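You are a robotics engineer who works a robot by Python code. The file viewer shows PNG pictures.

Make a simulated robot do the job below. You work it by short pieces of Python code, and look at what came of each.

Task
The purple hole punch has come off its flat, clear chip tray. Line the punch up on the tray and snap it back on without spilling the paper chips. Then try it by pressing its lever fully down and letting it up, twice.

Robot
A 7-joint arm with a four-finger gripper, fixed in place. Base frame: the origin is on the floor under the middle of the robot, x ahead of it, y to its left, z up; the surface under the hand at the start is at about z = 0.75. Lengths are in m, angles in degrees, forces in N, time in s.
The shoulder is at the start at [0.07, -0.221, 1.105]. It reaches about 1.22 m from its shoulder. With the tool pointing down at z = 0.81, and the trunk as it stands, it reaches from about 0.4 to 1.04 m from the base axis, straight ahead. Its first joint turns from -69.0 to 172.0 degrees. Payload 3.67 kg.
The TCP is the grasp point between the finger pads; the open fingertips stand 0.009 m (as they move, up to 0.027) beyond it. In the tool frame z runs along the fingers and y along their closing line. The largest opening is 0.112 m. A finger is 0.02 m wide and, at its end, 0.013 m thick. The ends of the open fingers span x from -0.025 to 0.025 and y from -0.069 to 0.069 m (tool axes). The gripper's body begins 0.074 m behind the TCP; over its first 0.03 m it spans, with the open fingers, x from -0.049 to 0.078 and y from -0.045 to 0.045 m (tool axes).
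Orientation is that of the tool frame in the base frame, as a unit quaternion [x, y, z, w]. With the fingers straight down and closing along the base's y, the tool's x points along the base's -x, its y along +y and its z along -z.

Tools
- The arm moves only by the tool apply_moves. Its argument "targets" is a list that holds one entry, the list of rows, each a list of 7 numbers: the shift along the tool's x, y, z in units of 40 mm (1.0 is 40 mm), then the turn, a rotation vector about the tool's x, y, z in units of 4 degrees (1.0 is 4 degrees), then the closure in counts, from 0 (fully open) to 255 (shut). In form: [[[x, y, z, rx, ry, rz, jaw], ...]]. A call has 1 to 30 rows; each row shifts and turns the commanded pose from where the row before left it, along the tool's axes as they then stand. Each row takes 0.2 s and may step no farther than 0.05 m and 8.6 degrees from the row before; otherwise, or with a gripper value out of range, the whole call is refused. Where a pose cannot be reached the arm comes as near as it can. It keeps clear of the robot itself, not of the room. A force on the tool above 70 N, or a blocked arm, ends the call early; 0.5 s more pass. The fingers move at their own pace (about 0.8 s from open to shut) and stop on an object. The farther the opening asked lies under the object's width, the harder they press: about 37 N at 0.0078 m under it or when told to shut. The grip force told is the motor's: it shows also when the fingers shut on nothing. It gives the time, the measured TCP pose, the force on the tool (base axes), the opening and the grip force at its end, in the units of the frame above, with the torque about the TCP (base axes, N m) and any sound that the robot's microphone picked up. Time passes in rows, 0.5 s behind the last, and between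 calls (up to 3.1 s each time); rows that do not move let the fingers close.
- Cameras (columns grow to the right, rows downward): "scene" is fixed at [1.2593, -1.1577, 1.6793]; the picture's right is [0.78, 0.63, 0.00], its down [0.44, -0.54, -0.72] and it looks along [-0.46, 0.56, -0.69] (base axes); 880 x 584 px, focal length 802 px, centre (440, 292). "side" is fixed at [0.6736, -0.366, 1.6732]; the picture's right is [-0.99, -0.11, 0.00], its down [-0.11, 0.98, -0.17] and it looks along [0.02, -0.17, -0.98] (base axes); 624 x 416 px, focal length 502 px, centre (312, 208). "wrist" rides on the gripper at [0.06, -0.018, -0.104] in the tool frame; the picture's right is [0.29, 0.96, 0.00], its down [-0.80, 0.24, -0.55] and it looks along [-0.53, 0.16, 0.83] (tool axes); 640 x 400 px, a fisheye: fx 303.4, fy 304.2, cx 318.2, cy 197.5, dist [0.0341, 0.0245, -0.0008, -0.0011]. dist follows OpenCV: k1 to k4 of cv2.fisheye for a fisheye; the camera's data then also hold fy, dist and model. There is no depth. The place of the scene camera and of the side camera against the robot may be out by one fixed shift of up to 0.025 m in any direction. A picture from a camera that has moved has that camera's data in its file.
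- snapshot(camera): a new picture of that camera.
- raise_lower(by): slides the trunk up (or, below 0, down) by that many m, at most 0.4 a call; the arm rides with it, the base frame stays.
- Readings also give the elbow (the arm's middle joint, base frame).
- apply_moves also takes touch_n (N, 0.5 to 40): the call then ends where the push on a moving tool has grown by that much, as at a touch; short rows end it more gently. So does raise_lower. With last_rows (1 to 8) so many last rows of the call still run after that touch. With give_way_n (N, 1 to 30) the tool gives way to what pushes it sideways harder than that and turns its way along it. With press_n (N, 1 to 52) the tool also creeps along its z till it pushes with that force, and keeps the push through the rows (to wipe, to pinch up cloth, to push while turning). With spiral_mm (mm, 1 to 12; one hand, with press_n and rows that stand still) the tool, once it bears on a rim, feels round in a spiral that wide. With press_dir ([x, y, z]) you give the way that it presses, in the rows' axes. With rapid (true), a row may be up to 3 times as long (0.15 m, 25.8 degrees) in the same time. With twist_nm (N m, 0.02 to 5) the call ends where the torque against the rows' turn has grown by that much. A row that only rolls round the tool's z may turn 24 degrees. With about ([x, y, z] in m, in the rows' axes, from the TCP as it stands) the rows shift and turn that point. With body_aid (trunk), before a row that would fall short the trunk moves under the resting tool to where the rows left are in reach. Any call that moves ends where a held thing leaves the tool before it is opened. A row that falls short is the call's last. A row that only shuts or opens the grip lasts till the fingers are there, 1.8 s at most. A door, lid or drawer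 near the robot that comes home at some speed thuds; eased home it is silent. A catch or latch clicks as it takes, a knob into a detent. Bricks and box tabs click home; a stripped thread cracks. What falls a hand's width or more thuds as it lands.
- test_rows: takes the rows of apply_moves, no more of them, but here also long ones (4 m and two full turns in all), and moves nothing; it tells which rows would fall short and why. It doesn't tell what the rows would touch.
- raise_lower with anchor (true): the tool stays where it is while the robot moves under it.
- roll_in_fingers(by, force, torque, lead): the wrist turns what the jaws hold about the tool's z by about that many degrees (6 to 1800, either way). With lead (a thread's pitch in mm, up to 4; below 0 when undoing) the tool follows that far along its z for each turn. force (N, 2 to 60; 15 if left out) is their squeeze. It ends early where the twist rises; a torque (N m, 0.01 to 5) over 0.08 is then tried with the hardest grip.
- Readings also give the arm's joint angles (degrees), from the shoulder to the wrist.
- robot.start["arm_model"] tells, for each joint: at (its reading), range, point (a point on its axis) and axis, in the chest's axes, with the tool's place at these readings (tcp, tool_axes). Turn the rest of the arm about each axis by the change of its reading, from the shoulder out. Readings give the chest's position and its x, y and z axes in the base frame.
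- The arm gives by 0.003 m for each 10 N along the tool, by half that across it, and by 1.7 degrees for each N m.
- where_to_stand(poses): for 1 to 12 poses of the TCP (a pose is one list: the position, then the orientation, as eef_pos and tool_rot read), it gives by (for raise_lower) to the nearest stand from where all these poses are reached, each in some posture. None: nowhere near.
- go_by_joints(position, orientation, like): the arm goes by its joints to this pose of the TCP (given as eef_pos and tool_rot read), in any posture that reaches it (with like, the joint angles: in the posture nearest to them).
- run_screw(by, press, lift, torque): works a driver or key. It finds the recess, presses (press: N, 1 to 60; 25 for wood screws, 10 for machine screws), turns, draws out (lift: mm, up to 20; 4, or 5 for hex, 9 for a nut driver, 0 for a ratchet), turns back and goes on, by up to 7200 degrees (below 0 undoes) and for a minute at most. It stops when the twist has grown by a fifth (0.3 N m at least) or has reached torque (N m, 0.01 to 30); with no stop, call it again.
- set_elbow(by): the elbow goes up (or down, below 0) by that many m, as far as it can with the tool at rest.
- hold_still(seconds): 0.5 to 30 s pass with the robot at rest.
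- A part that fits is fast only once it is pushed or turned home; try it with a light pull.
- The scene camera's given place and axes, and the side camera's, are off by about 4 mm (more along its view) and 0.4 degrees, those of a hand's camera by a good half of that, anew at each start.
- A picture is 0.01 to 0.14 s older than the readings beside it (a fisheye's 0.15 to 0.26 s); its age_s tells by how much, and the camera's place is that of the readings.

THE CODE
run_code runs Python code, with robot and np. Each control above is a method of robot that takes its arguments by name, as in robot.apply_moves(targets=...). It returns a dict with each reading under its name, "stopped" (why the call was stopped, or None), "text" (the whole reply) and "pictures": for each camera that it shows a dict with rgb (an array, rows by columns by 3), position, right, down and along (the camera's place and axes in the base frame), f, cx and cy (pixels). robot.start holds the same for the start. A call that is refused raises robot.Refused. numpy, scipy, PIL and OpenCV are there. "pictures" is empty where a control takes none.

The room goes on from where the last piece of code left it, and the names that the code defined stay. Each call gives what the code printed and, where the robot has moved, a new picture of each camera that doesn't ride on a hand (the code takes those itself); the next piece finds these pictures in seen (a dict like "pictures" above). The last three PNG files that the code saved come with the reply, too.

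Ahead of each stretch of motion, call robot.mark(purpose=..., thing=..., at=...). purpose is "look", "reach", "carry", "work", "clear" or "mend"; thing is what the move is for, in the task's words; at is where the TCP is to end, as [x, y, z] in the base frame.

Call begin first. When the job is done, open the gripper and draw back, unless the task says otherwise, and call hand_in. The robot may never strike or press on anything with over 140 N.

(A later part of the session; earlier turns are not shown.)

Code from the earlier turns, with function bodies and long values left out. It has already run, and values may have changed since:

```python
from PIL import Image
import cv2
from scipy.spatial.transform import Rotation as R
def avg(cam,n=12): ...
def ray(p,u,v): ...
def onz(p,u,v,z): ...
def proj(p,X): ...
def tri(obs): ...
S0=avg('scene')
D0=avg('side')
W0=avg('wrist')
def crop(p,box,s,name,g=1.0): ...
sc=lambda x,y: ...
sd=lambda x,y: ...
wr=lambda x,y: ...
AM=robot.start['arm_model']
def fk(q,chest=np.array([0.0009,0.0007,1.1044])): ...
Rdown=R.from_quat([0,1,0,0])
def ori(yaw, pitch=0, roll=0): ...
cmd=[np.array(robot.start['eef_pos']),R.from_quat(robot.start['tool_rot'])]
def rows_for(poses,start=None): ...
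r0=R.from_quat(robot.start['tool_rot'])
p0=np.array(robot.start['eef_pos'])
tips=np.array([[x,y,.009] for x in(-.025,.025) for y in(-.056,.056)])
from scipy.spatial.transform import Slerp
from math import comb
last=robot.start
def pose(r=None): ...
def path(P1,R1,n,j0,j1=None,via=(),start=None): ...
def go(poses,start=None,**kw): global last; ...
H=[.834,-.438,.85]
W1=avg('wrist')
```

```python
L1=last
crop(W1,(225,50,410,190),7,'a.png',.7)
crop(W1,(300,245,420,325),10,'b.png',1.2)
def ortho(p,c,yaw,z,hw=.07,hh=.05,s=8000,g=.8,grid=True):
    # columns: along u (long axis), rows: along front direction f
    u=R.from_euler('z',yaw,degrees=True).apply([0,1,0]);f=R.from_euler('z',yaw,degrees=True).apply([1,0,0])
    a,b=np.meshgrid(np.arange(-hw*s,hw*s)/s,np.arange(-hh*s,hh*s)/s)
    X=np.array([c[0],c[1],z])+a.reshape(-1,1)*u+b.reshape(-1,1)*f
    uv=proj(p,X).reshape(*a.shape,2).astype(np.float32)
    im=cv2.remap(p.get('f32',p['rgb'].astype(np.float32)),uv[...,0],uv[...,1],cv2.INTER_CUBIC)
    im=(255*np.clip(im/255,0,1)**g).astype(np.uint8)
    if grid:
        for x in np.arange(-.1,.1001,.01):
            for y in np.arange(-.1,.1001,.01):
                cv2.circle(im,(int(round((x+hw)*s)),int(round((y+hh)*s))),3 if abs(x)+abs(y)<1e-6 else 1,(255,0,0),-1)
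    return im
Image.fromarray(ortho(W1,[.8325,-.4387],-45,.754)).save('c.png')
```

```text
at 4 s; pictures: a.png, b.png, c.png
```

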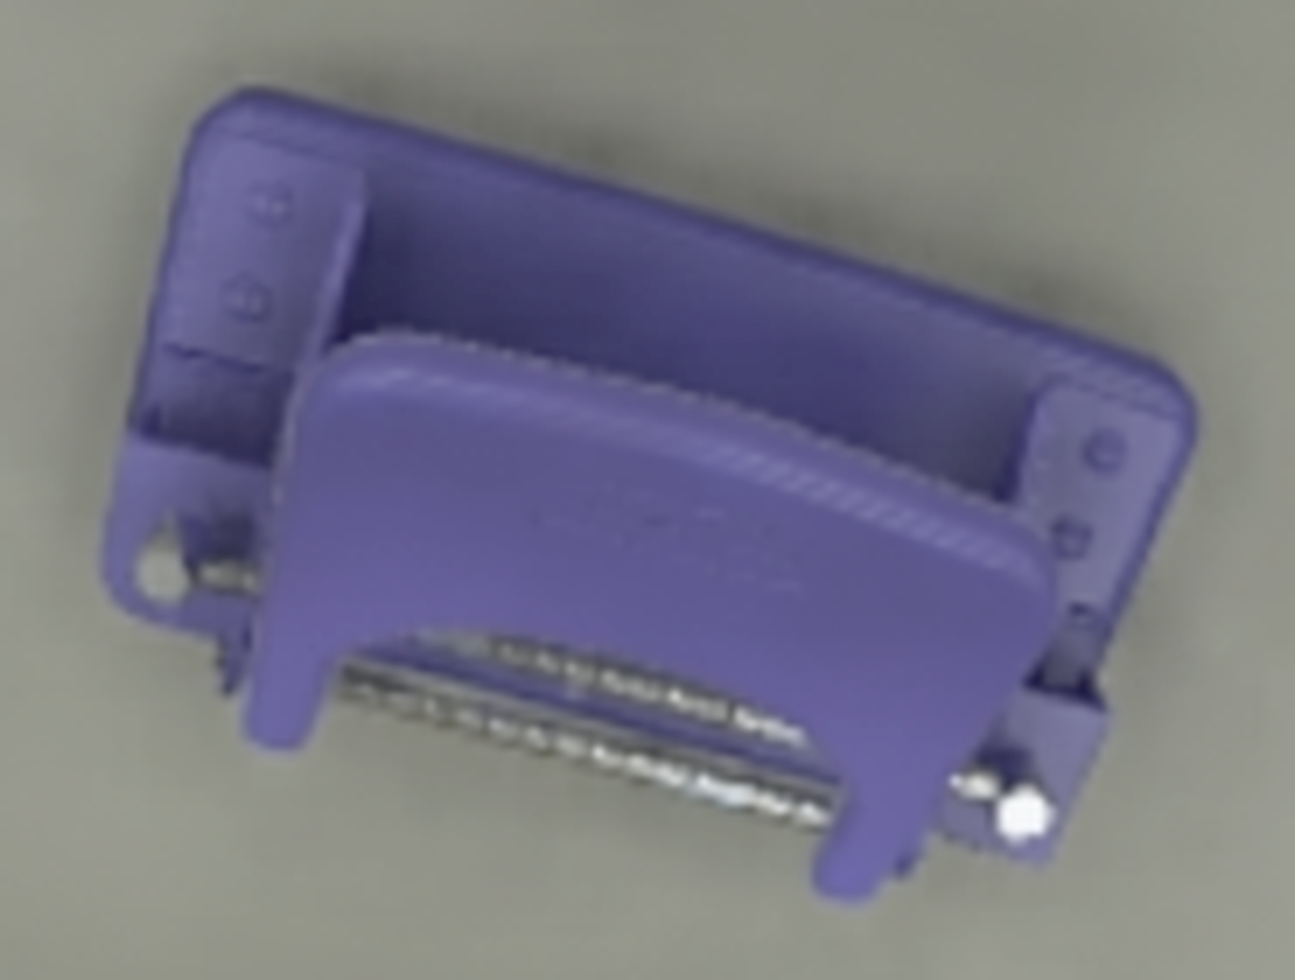

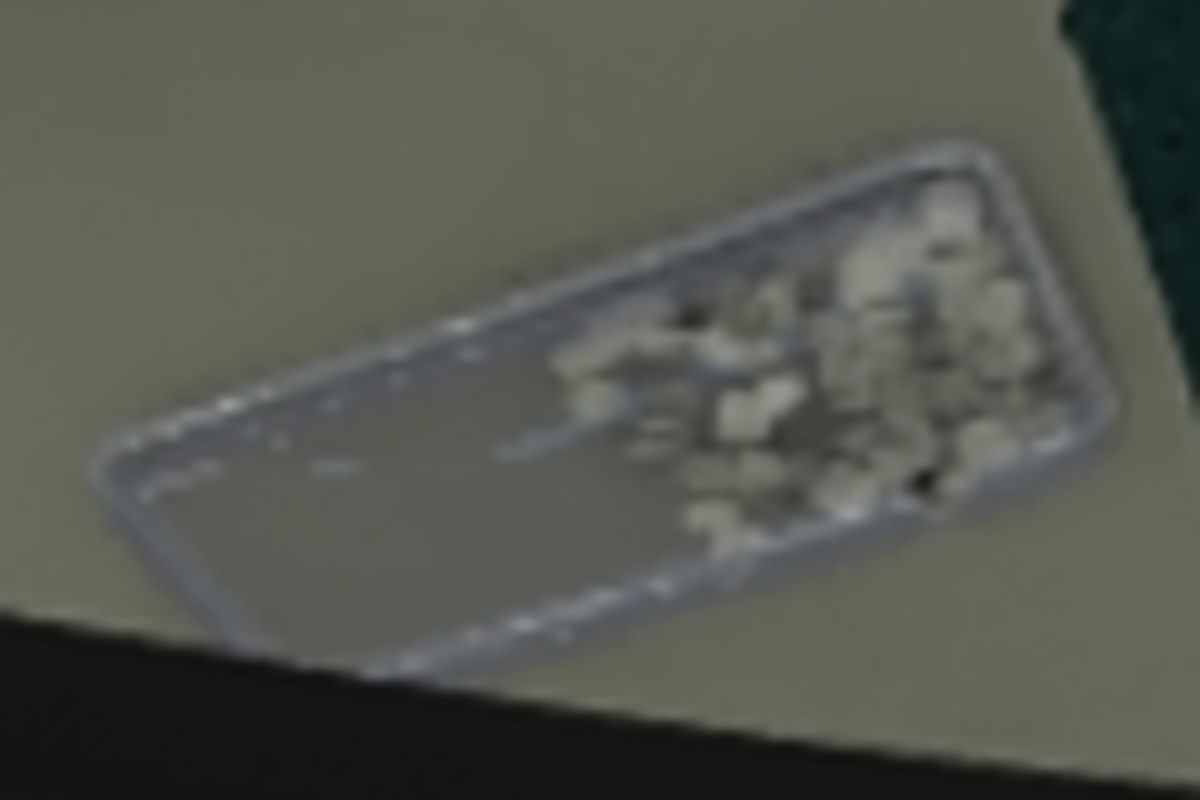

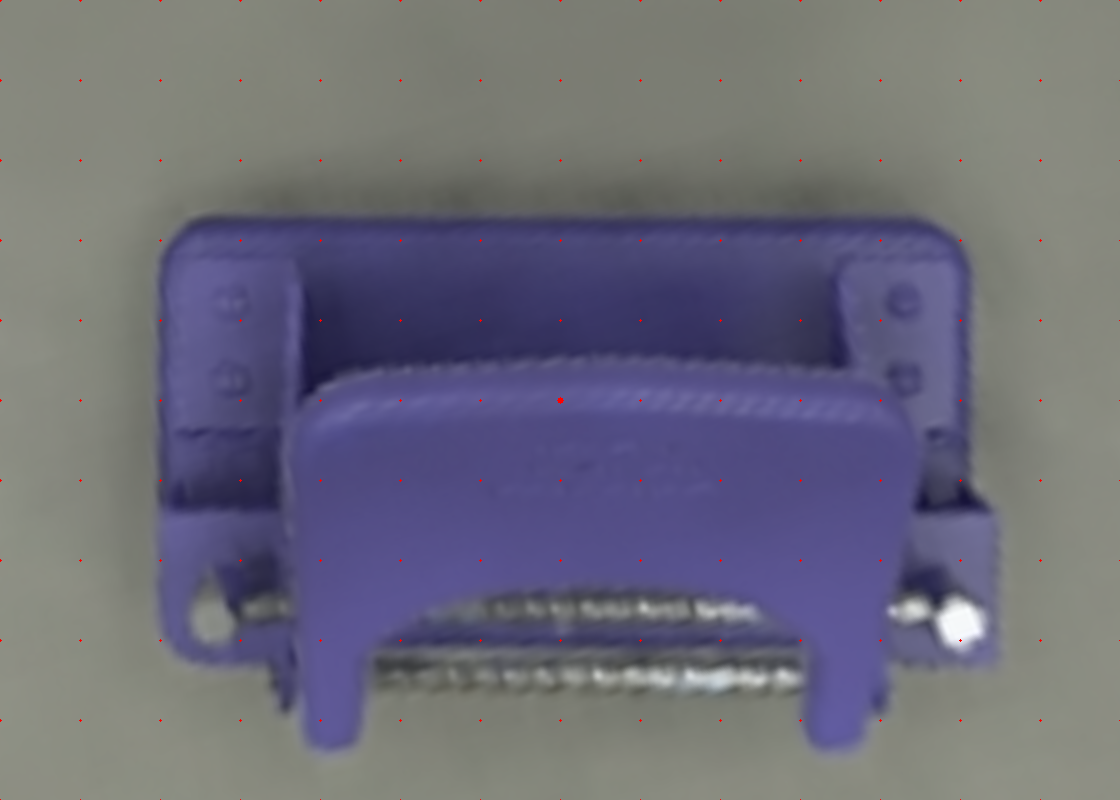

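```python
SH=np.array([.009,-.012,-.001])
def shifted(p,s=SH):
    q=dict(p);q['position']=p['position']+s;return q
def enh(im):
    a=im.astype(float);lo,hi=np.percentile(a,.3),np.percentile(a,99);return np.clip((a-lo)/(hi-lo)*255,0,255).astype(np.uint8)
for p,n in [(shifted(S0),'a'),(shifted(D0),'b'),(W1,'c')]:
    Image.fromarray(ortho(p,[1.0177,-.484],0,.751,g=.9)).save(n+'.png')
    print(p['position']-[1.0177,-.484,.751])
```

```text
[ 0.2506 -0.6857  0.9273]
[-0.3351  0.106   0.9212]
[-0.24    0.0754  0.203 ]
at 4 s; pictures: a.png, b.png, c.png
```

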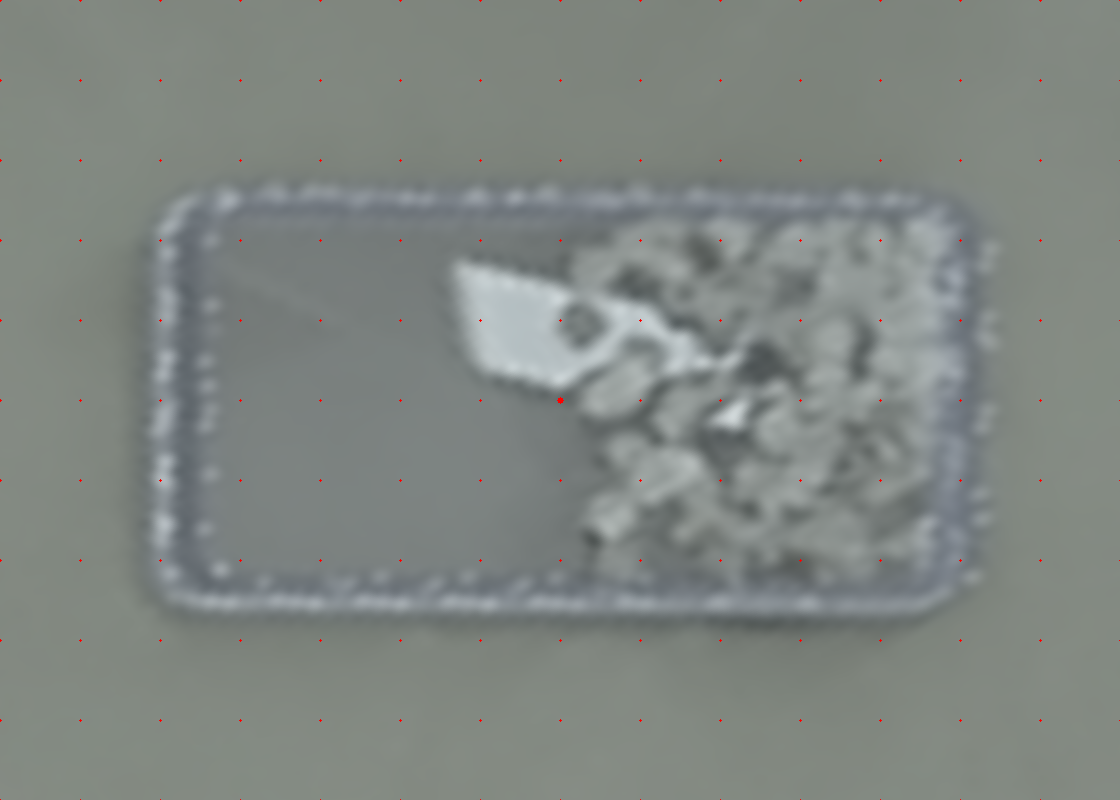

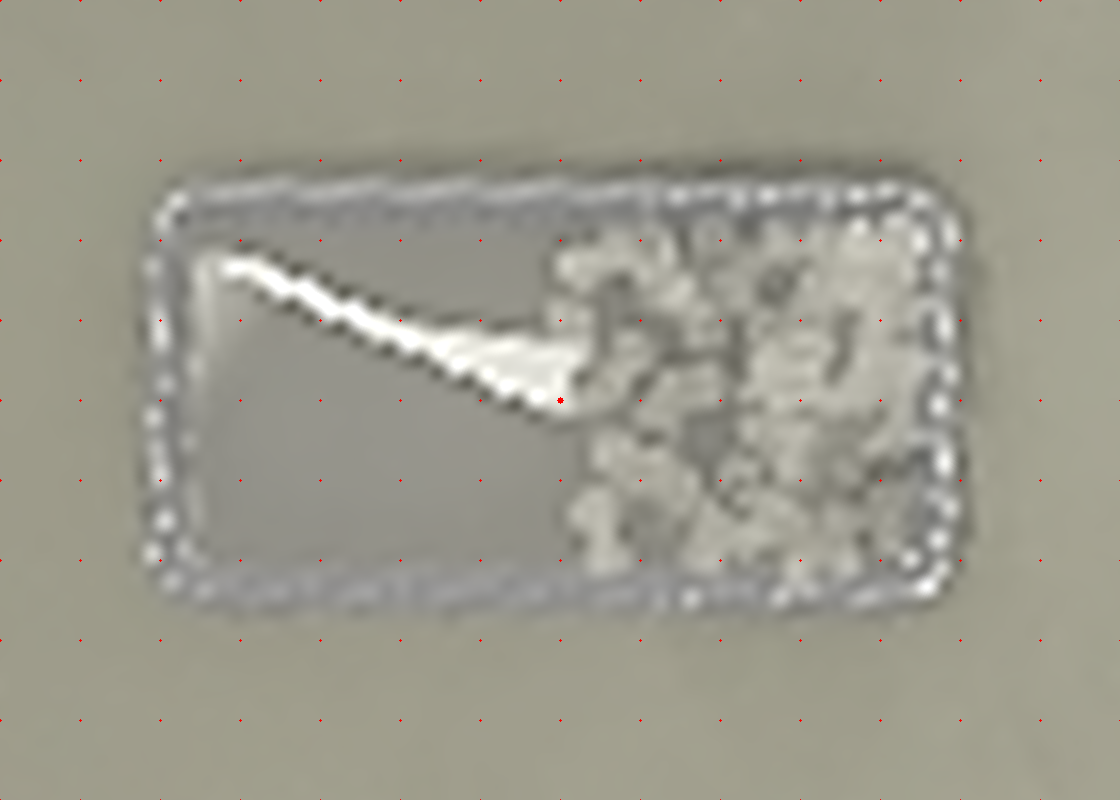

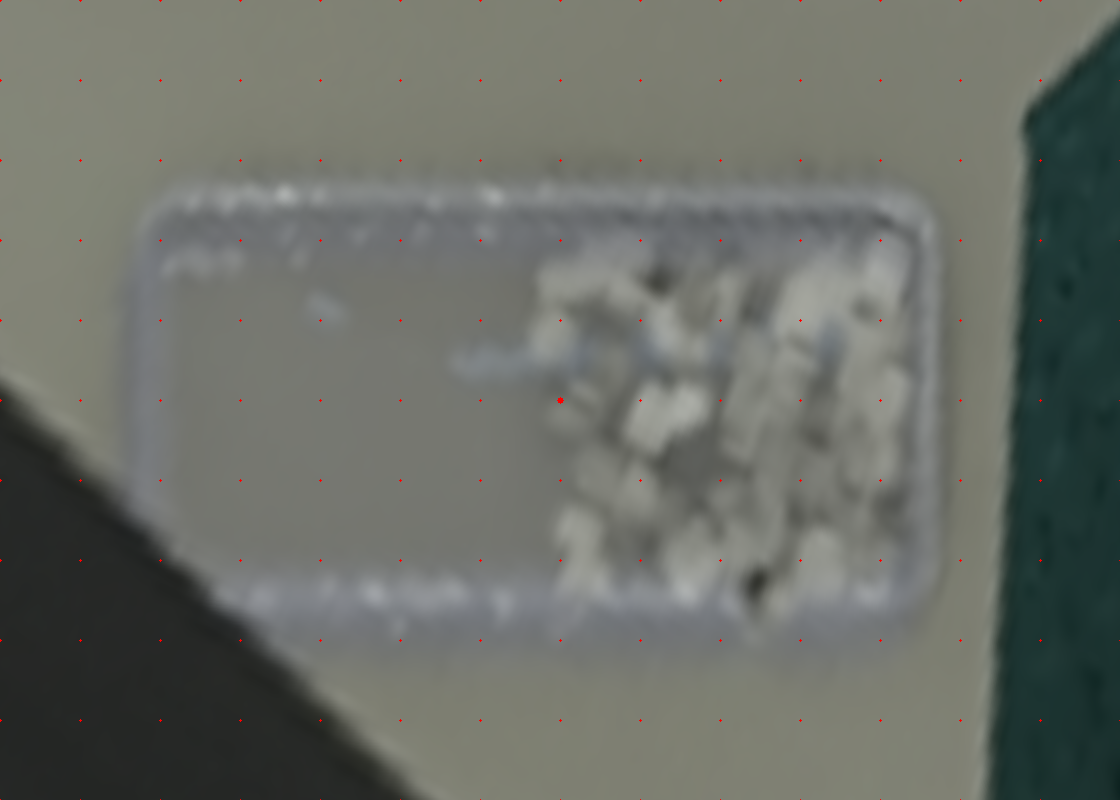

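```python
u45=np.array([.7071,.7071,0]);f45=np.array([.7071,-.7071,0])
G=np.array([.8325,-.4387,.776])+.0007*u45+.003*f45
robot.mark(purpose='reach',thing='purple hole punch',at=[G[0],G[1],.766])
cmd=[np.array(H),ori(-45)]
go(path(G,ori(-45),8,10))
print(G)
W2=avg('wrist');L2=last;S2=avg('scene')
crop(W2,(0,0,640,400),2,'a.png',.8)
Image.fromarray(ortho(W2,[.8325,-.4387],-45,.754)).save('c.png')
crop(S2,(465,290,585,385),9,'b.png',.7)
```

```text
t: 6.5
eef_pos: [0.8372, -0.4392, 0.7753]
tool_rot: [0.384, 0.923, 0.001, 0.0]
contact_force: [0.6, 0.6, 0.1]
torque: [0.02, -0.03, -0.01]
grip_width: 0.108
finger_force: 0.1
joint angles: [115.5, -5.0, -32.6, 82.0, 44.5, -47.6, 0.6]
elbow: [0.5568, -0.1953, 1.303]
joints allow a turn about the tool's z of: [180.0, -240.0]
trunk travel left (down, up): [-0.553, 0.287]
chest position: [0.0005, -0.0014, 1.1049]
chest axes: [[1.0, 0.0, -0.0003], [0.0, 1.0, 0.0004], [0.0003, -0.0004, 1.0]]
[ 0.8351 -0.4403  0.776 ]
at 7 s; pictures: scene, side, a.png, c.png, b.png
```

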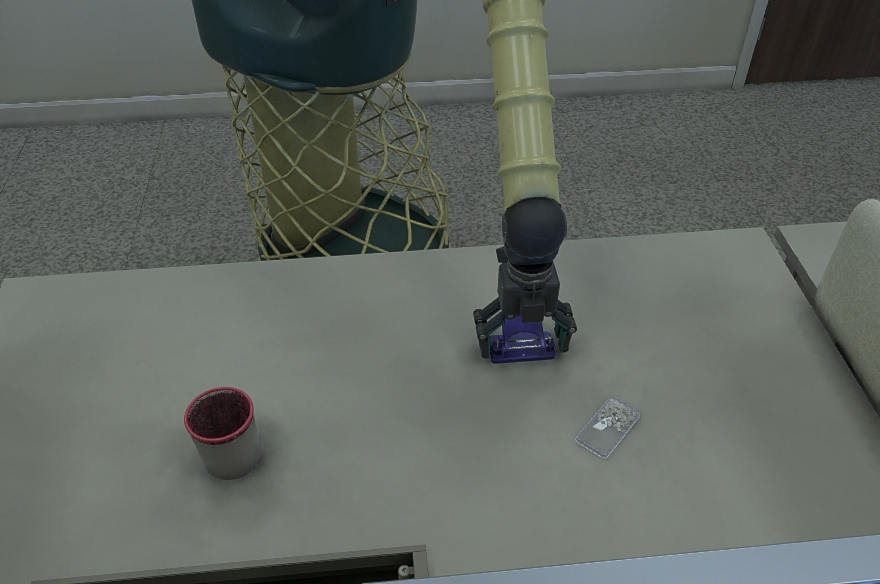

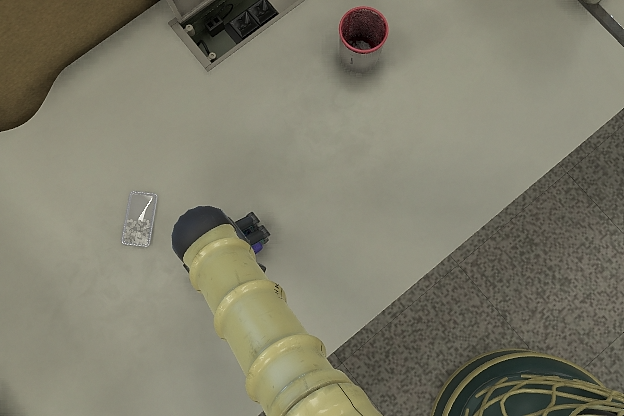

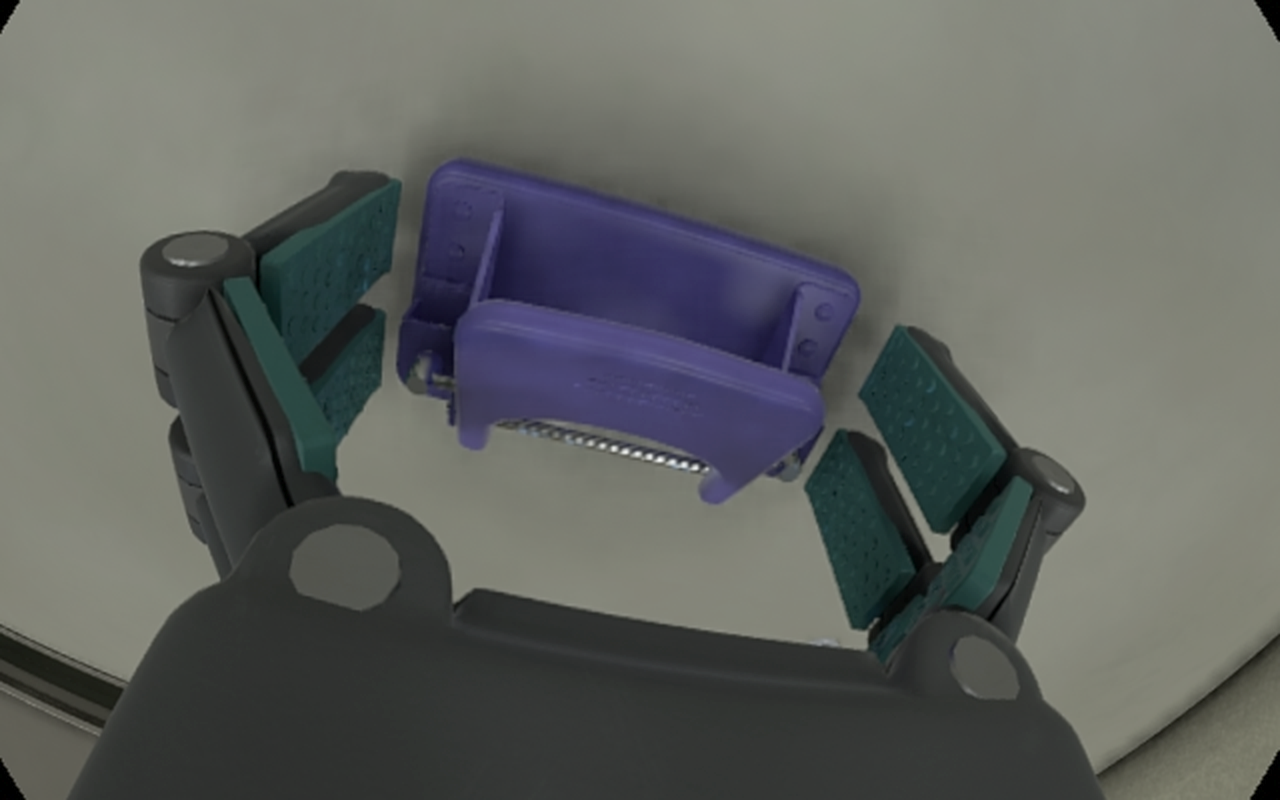

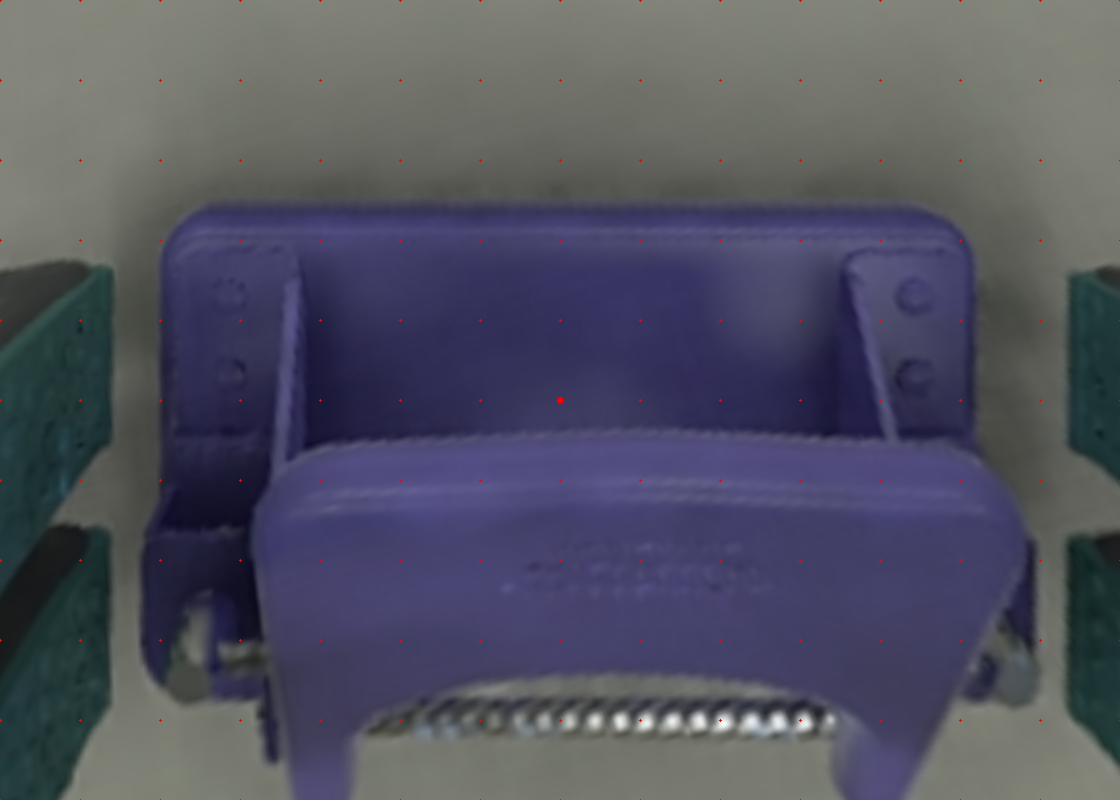

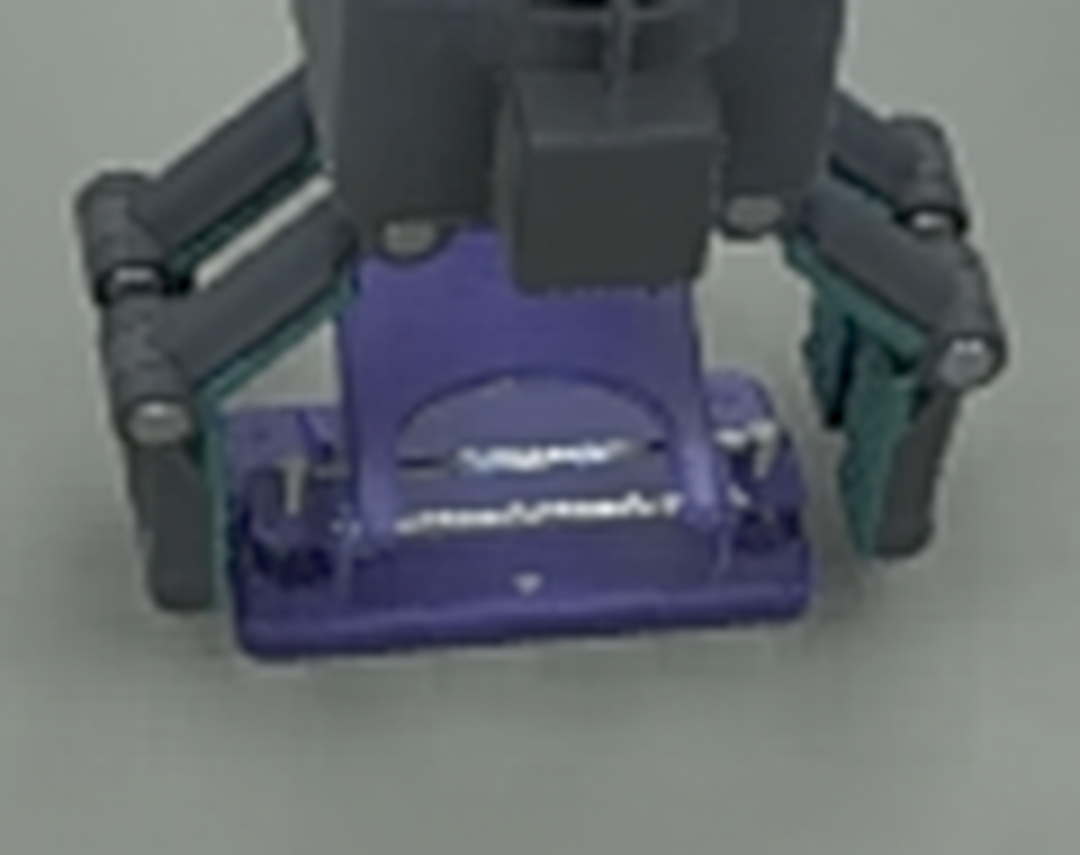

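```python
# keep track of the commanded pose
def advance(rows):
    global cmd
    p,r=cmd
    for o in rows:
        p=p+r.apply(np.array(o[:3])*.04);r=r*R.from_rotvec(np.radians(np.array(o[3:6])*4))
    cmd=[p,r]
advance(rows_for(path(G,ori(-45),8,10,start=pose(L1)),pose(L1)));print(cmd[0],cmd[1].as_quat())
def goc(poses,**kw):
    global last,cmd
    rows=rows_for(poses,cmd)
    last=robot.apply_moves(targets=[rows],**kw);print(last['text'])
    if last['stopped'] or kw.get('press_n'): cmd=list(pose())
    else: advance(rows)
    return last
G2=cmd[0]-.0011*u45-.002*f45+[0,0,-.011]
robot.mark(purpose='reach',thing='purple hole punch',at=G2.tolist())
goc(path(G2,ori(-45),4,10,start=cmd)+[(G2,ori(-45),60)]*3)
W3=avg('wrist');L3=last;S3=avg('scene')
crop(W3,(0,0,640,400),2,'a.png',.8)
Image.fromarray(ortho(W3,pose()[0],-45,.752,g=.6)).save('c.png')
crop(S3,(465,290,585,385),9,'b.png',.7)
```

```text
[ 0.8367 -0.4397  0.7763] [ 0.3845  0.9231 -0.      0.001 ]
t: 8.5
eef_pos: [0.8348, -0.4381, 0.7658]
tool_rot: [0.38, 0.925, 0.001, 0.001]
contact_force: [-1.1, -0.6, 2.7]
mean force: [-0.34, -0.02, 0.61]
torque: [0.07, -0.1, 0.04]
grip_width: 0.1011
finger_force: 36.9
joint angles: [115.0, -4.7, -32.0, 82.1, 44.5, -46.8, 0.0]
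elbow: [0.5551, -0.1979, 1.2966]
joints allow a turn about the tool's z of: [180.0, -240.0]
trunk travel left (down, up): [-0.553, 0.287]
chest position: [0.0003, -0.0013, 1.1049]
chest axes: [[1.0, 0.0, -0.0002], [0.0, 1.0, 0.0003], [0.0002, -0.0003, 1.0]]
at 9 s; pictures: scene, side, a.png, c.png, b.png
```

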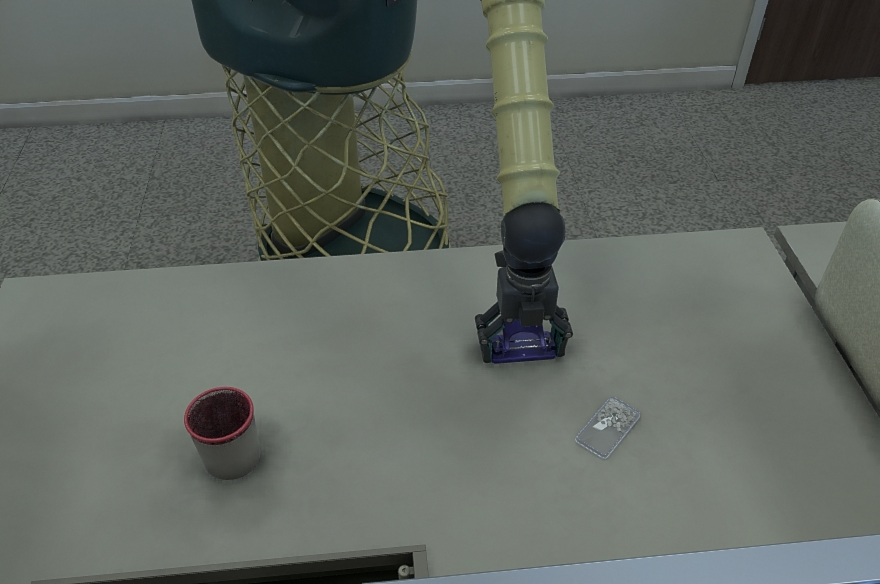

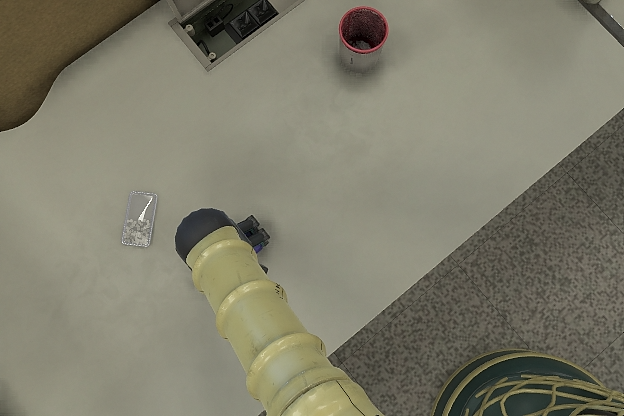

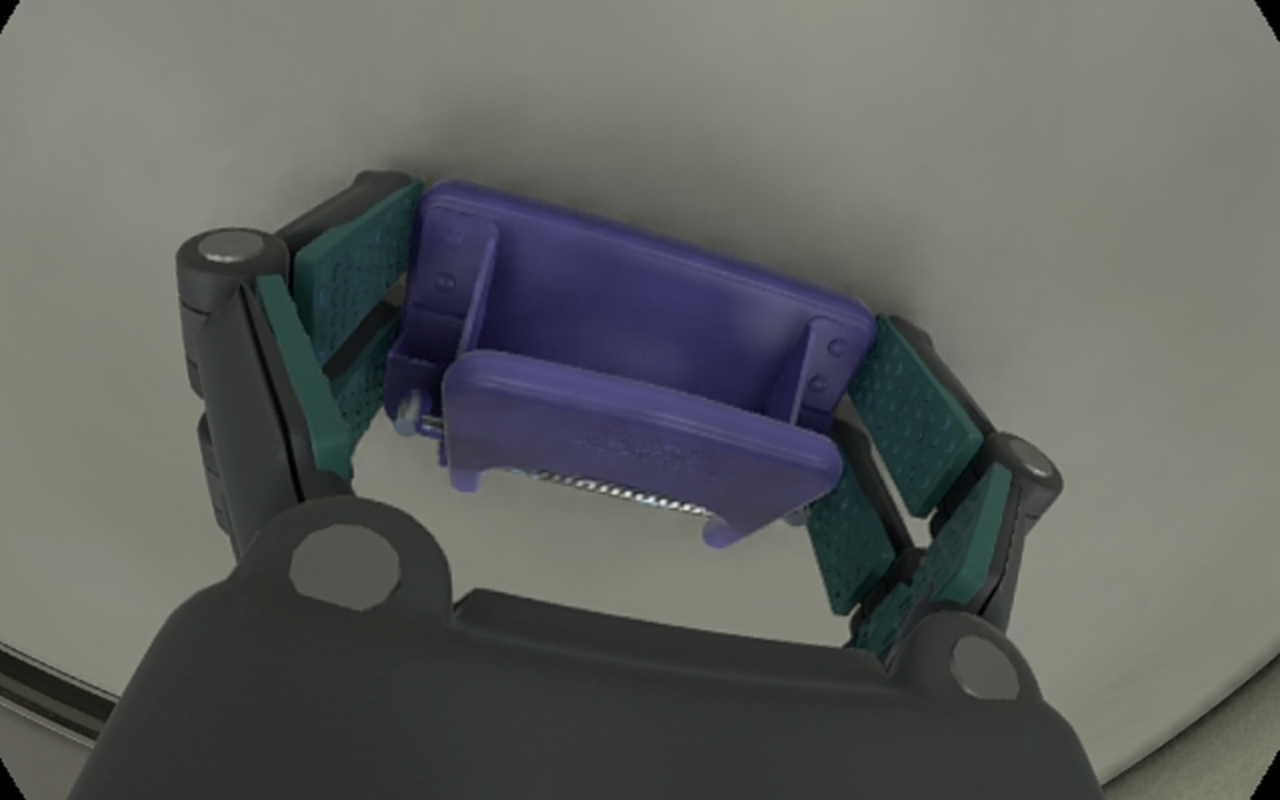

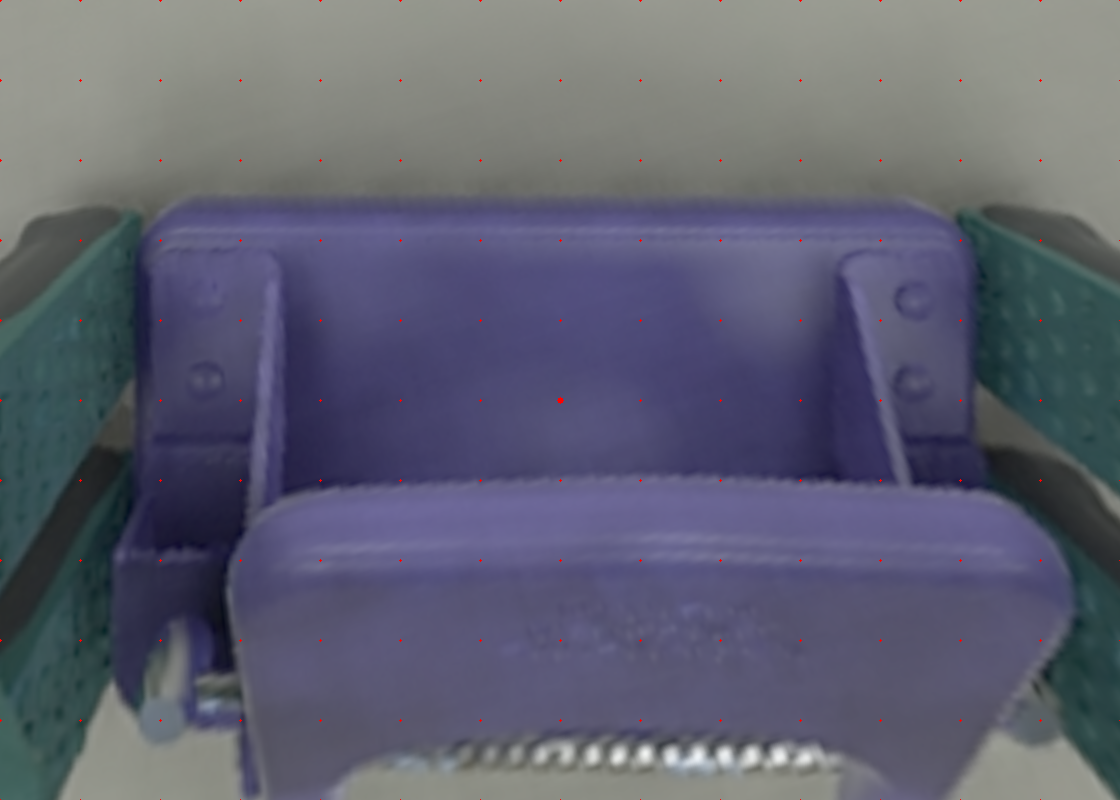

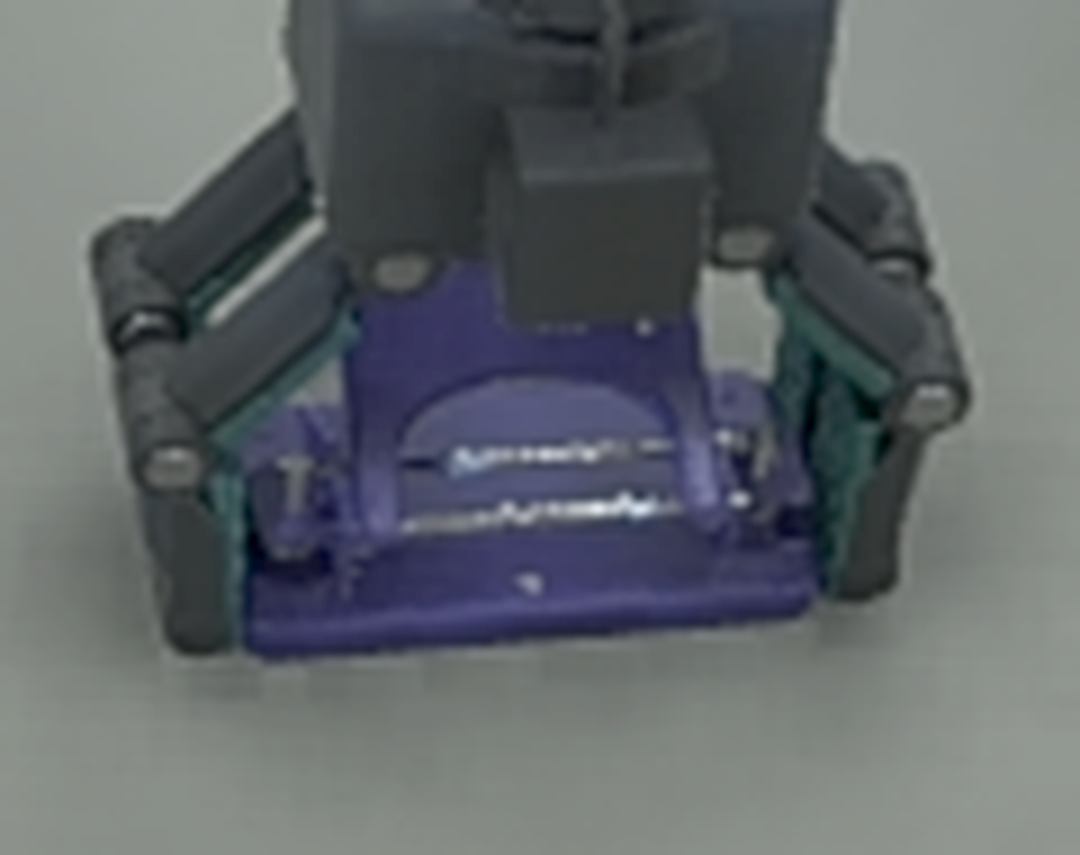

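```python
T1=np.array([1.0165,-.485,.803])
robot.mark(purpose='carry',thing='purple hole punch',at=T1.tolist())
ps=path(T1,ori(0),18,60,via=[cmd[0]+[0,0,.05],cmd[0]+[.02,-.005,.06],T1+[-.02,.005,.015]],start=cmd)
print(robot.test_rows(targets=[rows_for(ps,cmd)])['text'])
goc(ps)
W4=avg('wrist');L4=last;S4=avg('scene')
crop(W4,(0,0,640,400),2,'a.png',.8)
Image.fromarray(ortho(W4,pose()[0],0,.751,g=.8)).save('c.png')
crop(S4,(555,360,675,470),9,'b.png',.7)
```

```text
every row is in reach
t: 13.1
eef_pos: [1.0163, -0.484, 0.8047]
tool_rot: [0.0, 1.0, 0.001, 0.001]
contact_force: [0.1, 0.6, -1.0]
torque: [0.02, 0.0, -0.01]
grip_width: 0.1011
finger_force: 36.8
joint angles: [98.6, 8.8, -28.3, 30.6, 28.4, -71.2, -23.0]
elbow: [0.5804, -0.3193, 1.1504]
joints allow a turn about the tool's z of: [200.0, -160.0]
trunk travel left (down, up): [-0.553, 0.287]
chest position: [0.0006, -0.0016, 1.1047]
chest axes: [[1.0, 0.0, -0.0004], [0.0, 1.0, 0.0007], [0.0004, -0.0007, 1.0]]
at 13 s; pictures: scene, side, a.png, c.png, b.png
```

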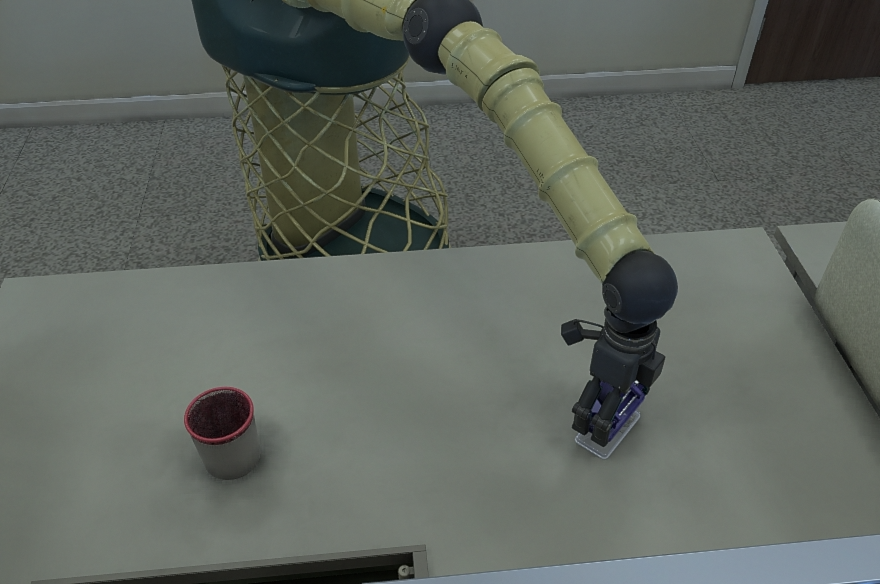

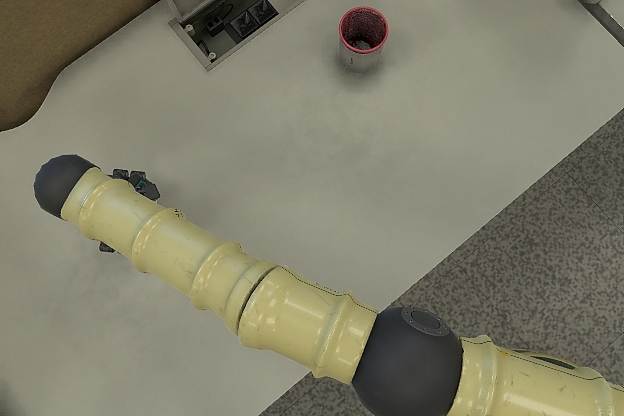

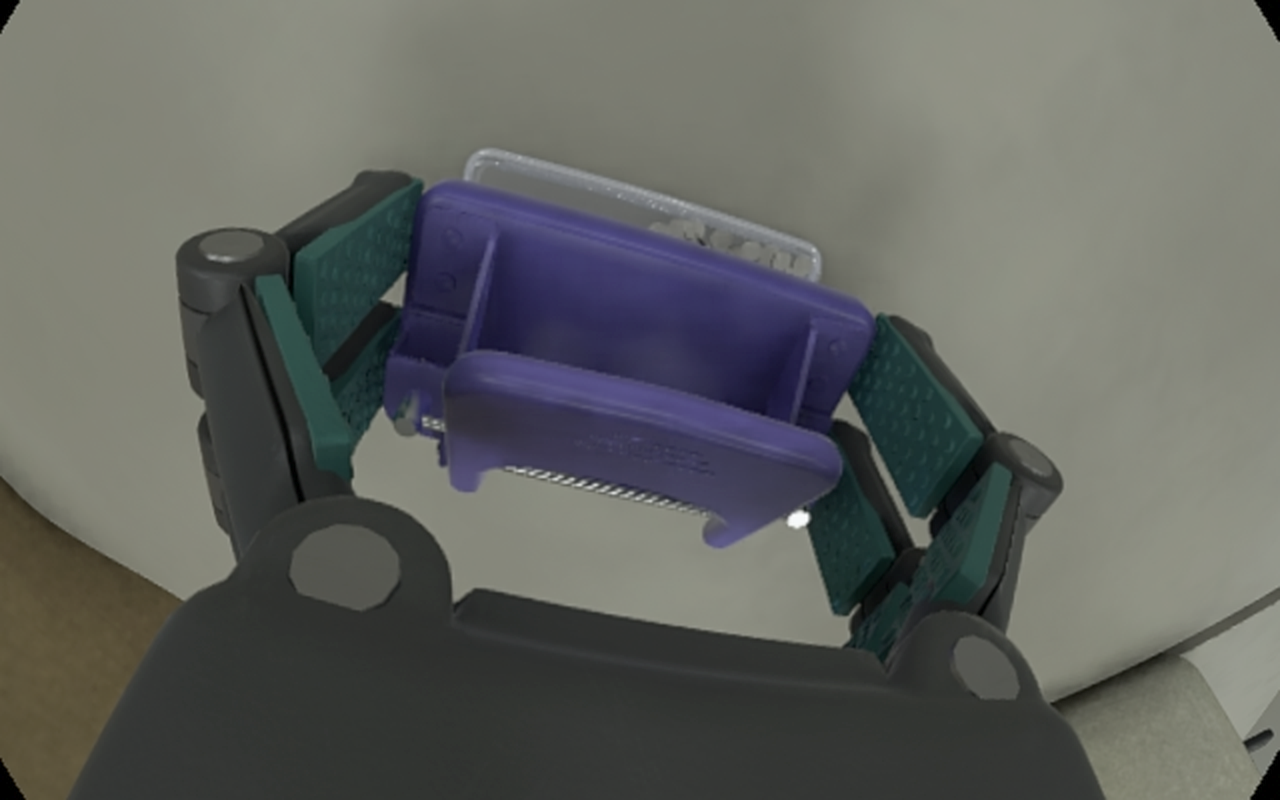

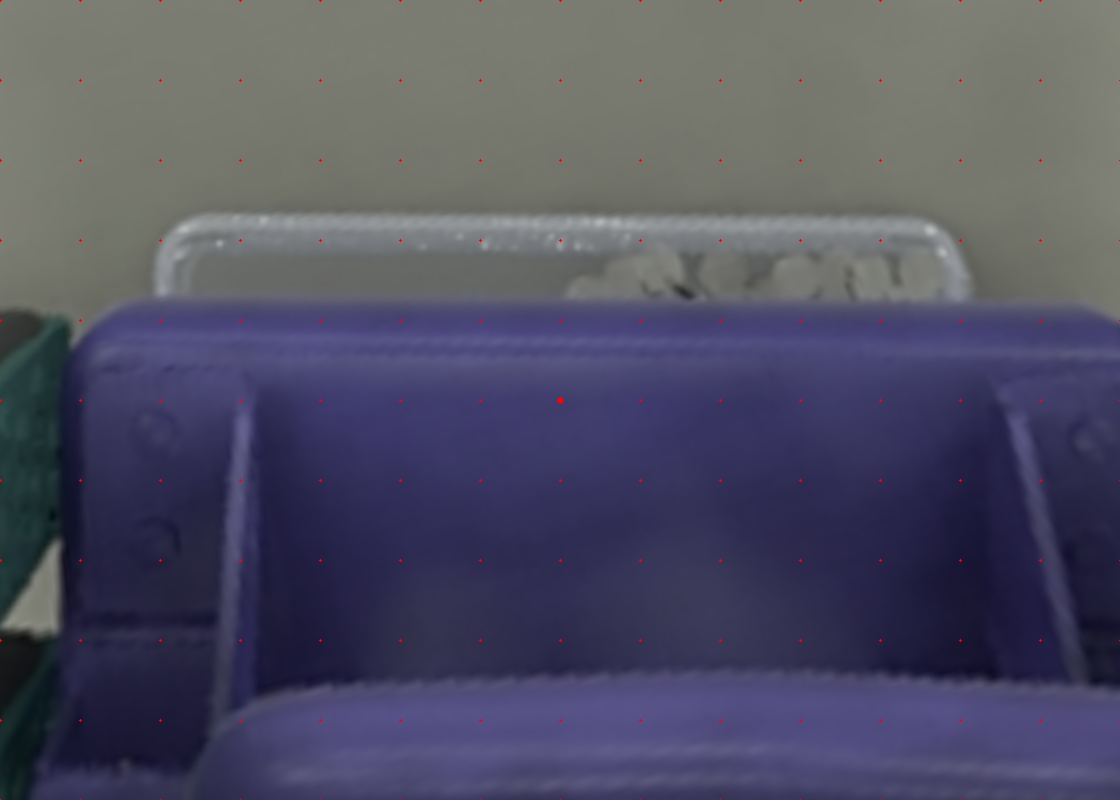

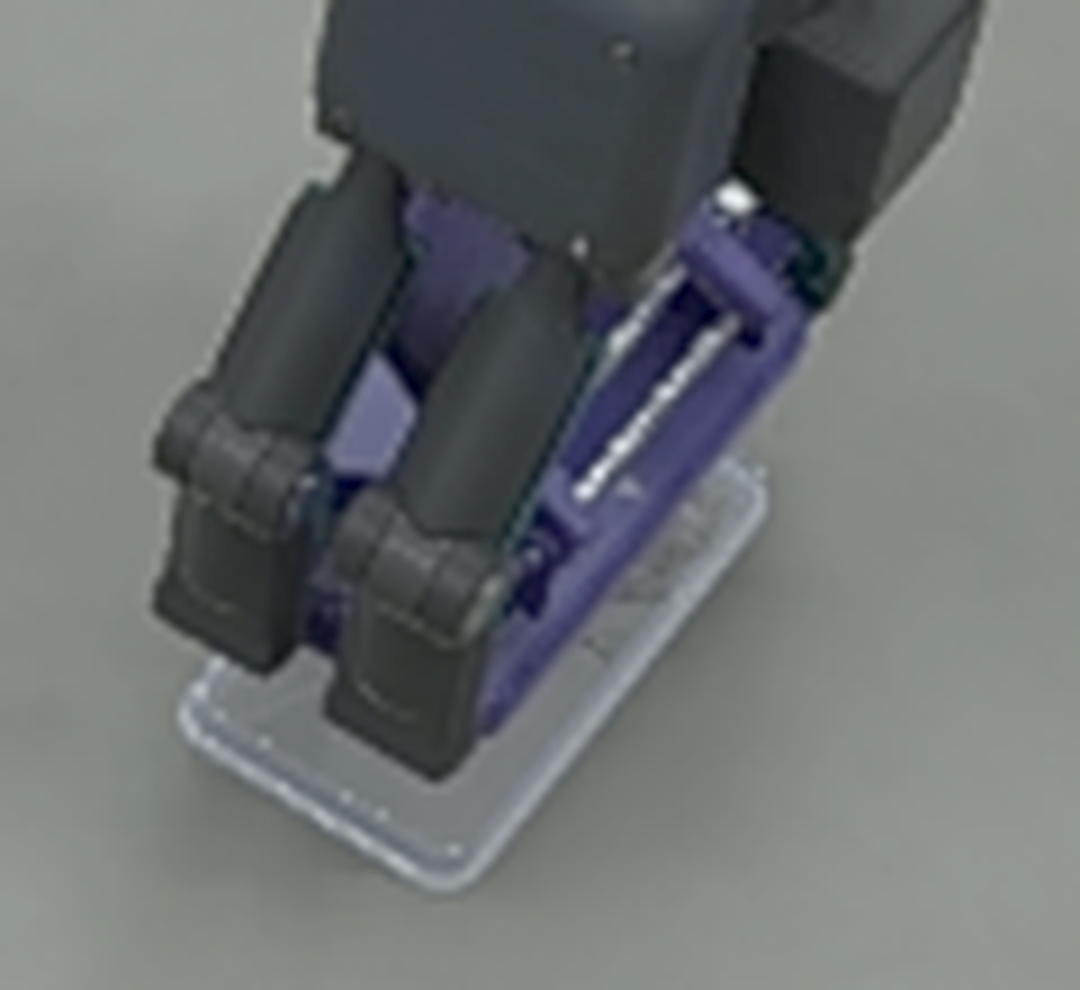

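```python
from scipy.ndimage import map_coordinates,gaussian_filter1d
def prof(p,A,B,n=121):
    X=np.linspace(A,B,n);uv=proj(p,X)
    return X,np.stack([map_coordinates(p['f32'][...,k],[uv[:,1],uv[:,0]],order=1) for k in range(3)],1)
T2=cmd[0]+[.001,.0013,-.0275]
robot.mark(purpose='carry',thing='purple hole punch',at=T2.tolist())
goc(path(T2,ori(0),6,60,start=cmd))
W5=avg('wrist');L5=last;S5=avg('scene')
def cmp(W,L,name):
    p=pose(L)[0]
    a=ortho(W,p+[-.02,0,0],0,.751,hw=.06,hh=.015,s=11000);b=ortho(W,p+[-.02,0,0],0,p[2]-.0158,hw=.06,hh=.015,s=11000,g=.6)
    Image.fromarray(np.vstack([a,b])).save(name)
cmp(W4,L4,'a.png');cmp(W5,L5,'c.png')
crop(S5,(555,360,675,470),9,'b.png',.7)
```

```text
t: 14.6
eef_pos: [1.0182, -0.482, 0.7764]
tool_rot: [0.0, 1.0, 0.001, 0.001]
contact_force: [0.1, -0.6, -0.8]
torque: [-0.05, 0.01, -0.01]
grip_width: 0.1011
finger_force: 36.8
joint angles: [95.9, 9.3, -27.7, 28.0, 28.4, -70.8, -22.3]
elbow: [0.5829, -0.3212, 1.1281]
joints allow a turn about the tool's z of: [200.0, -150.0]
trunk travel left (down, up): [-0.553, 0.287]
chest position: [0.0007, -0.0016, 1.1047]
chest axes: [[1.0, 0.0, -0.0006], [0.0, 1.0, 0.0007], [0.0006, -0.0007, 1.0]]
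at 15 s; pictures: scene, side, a.png, c.png, b.png
```

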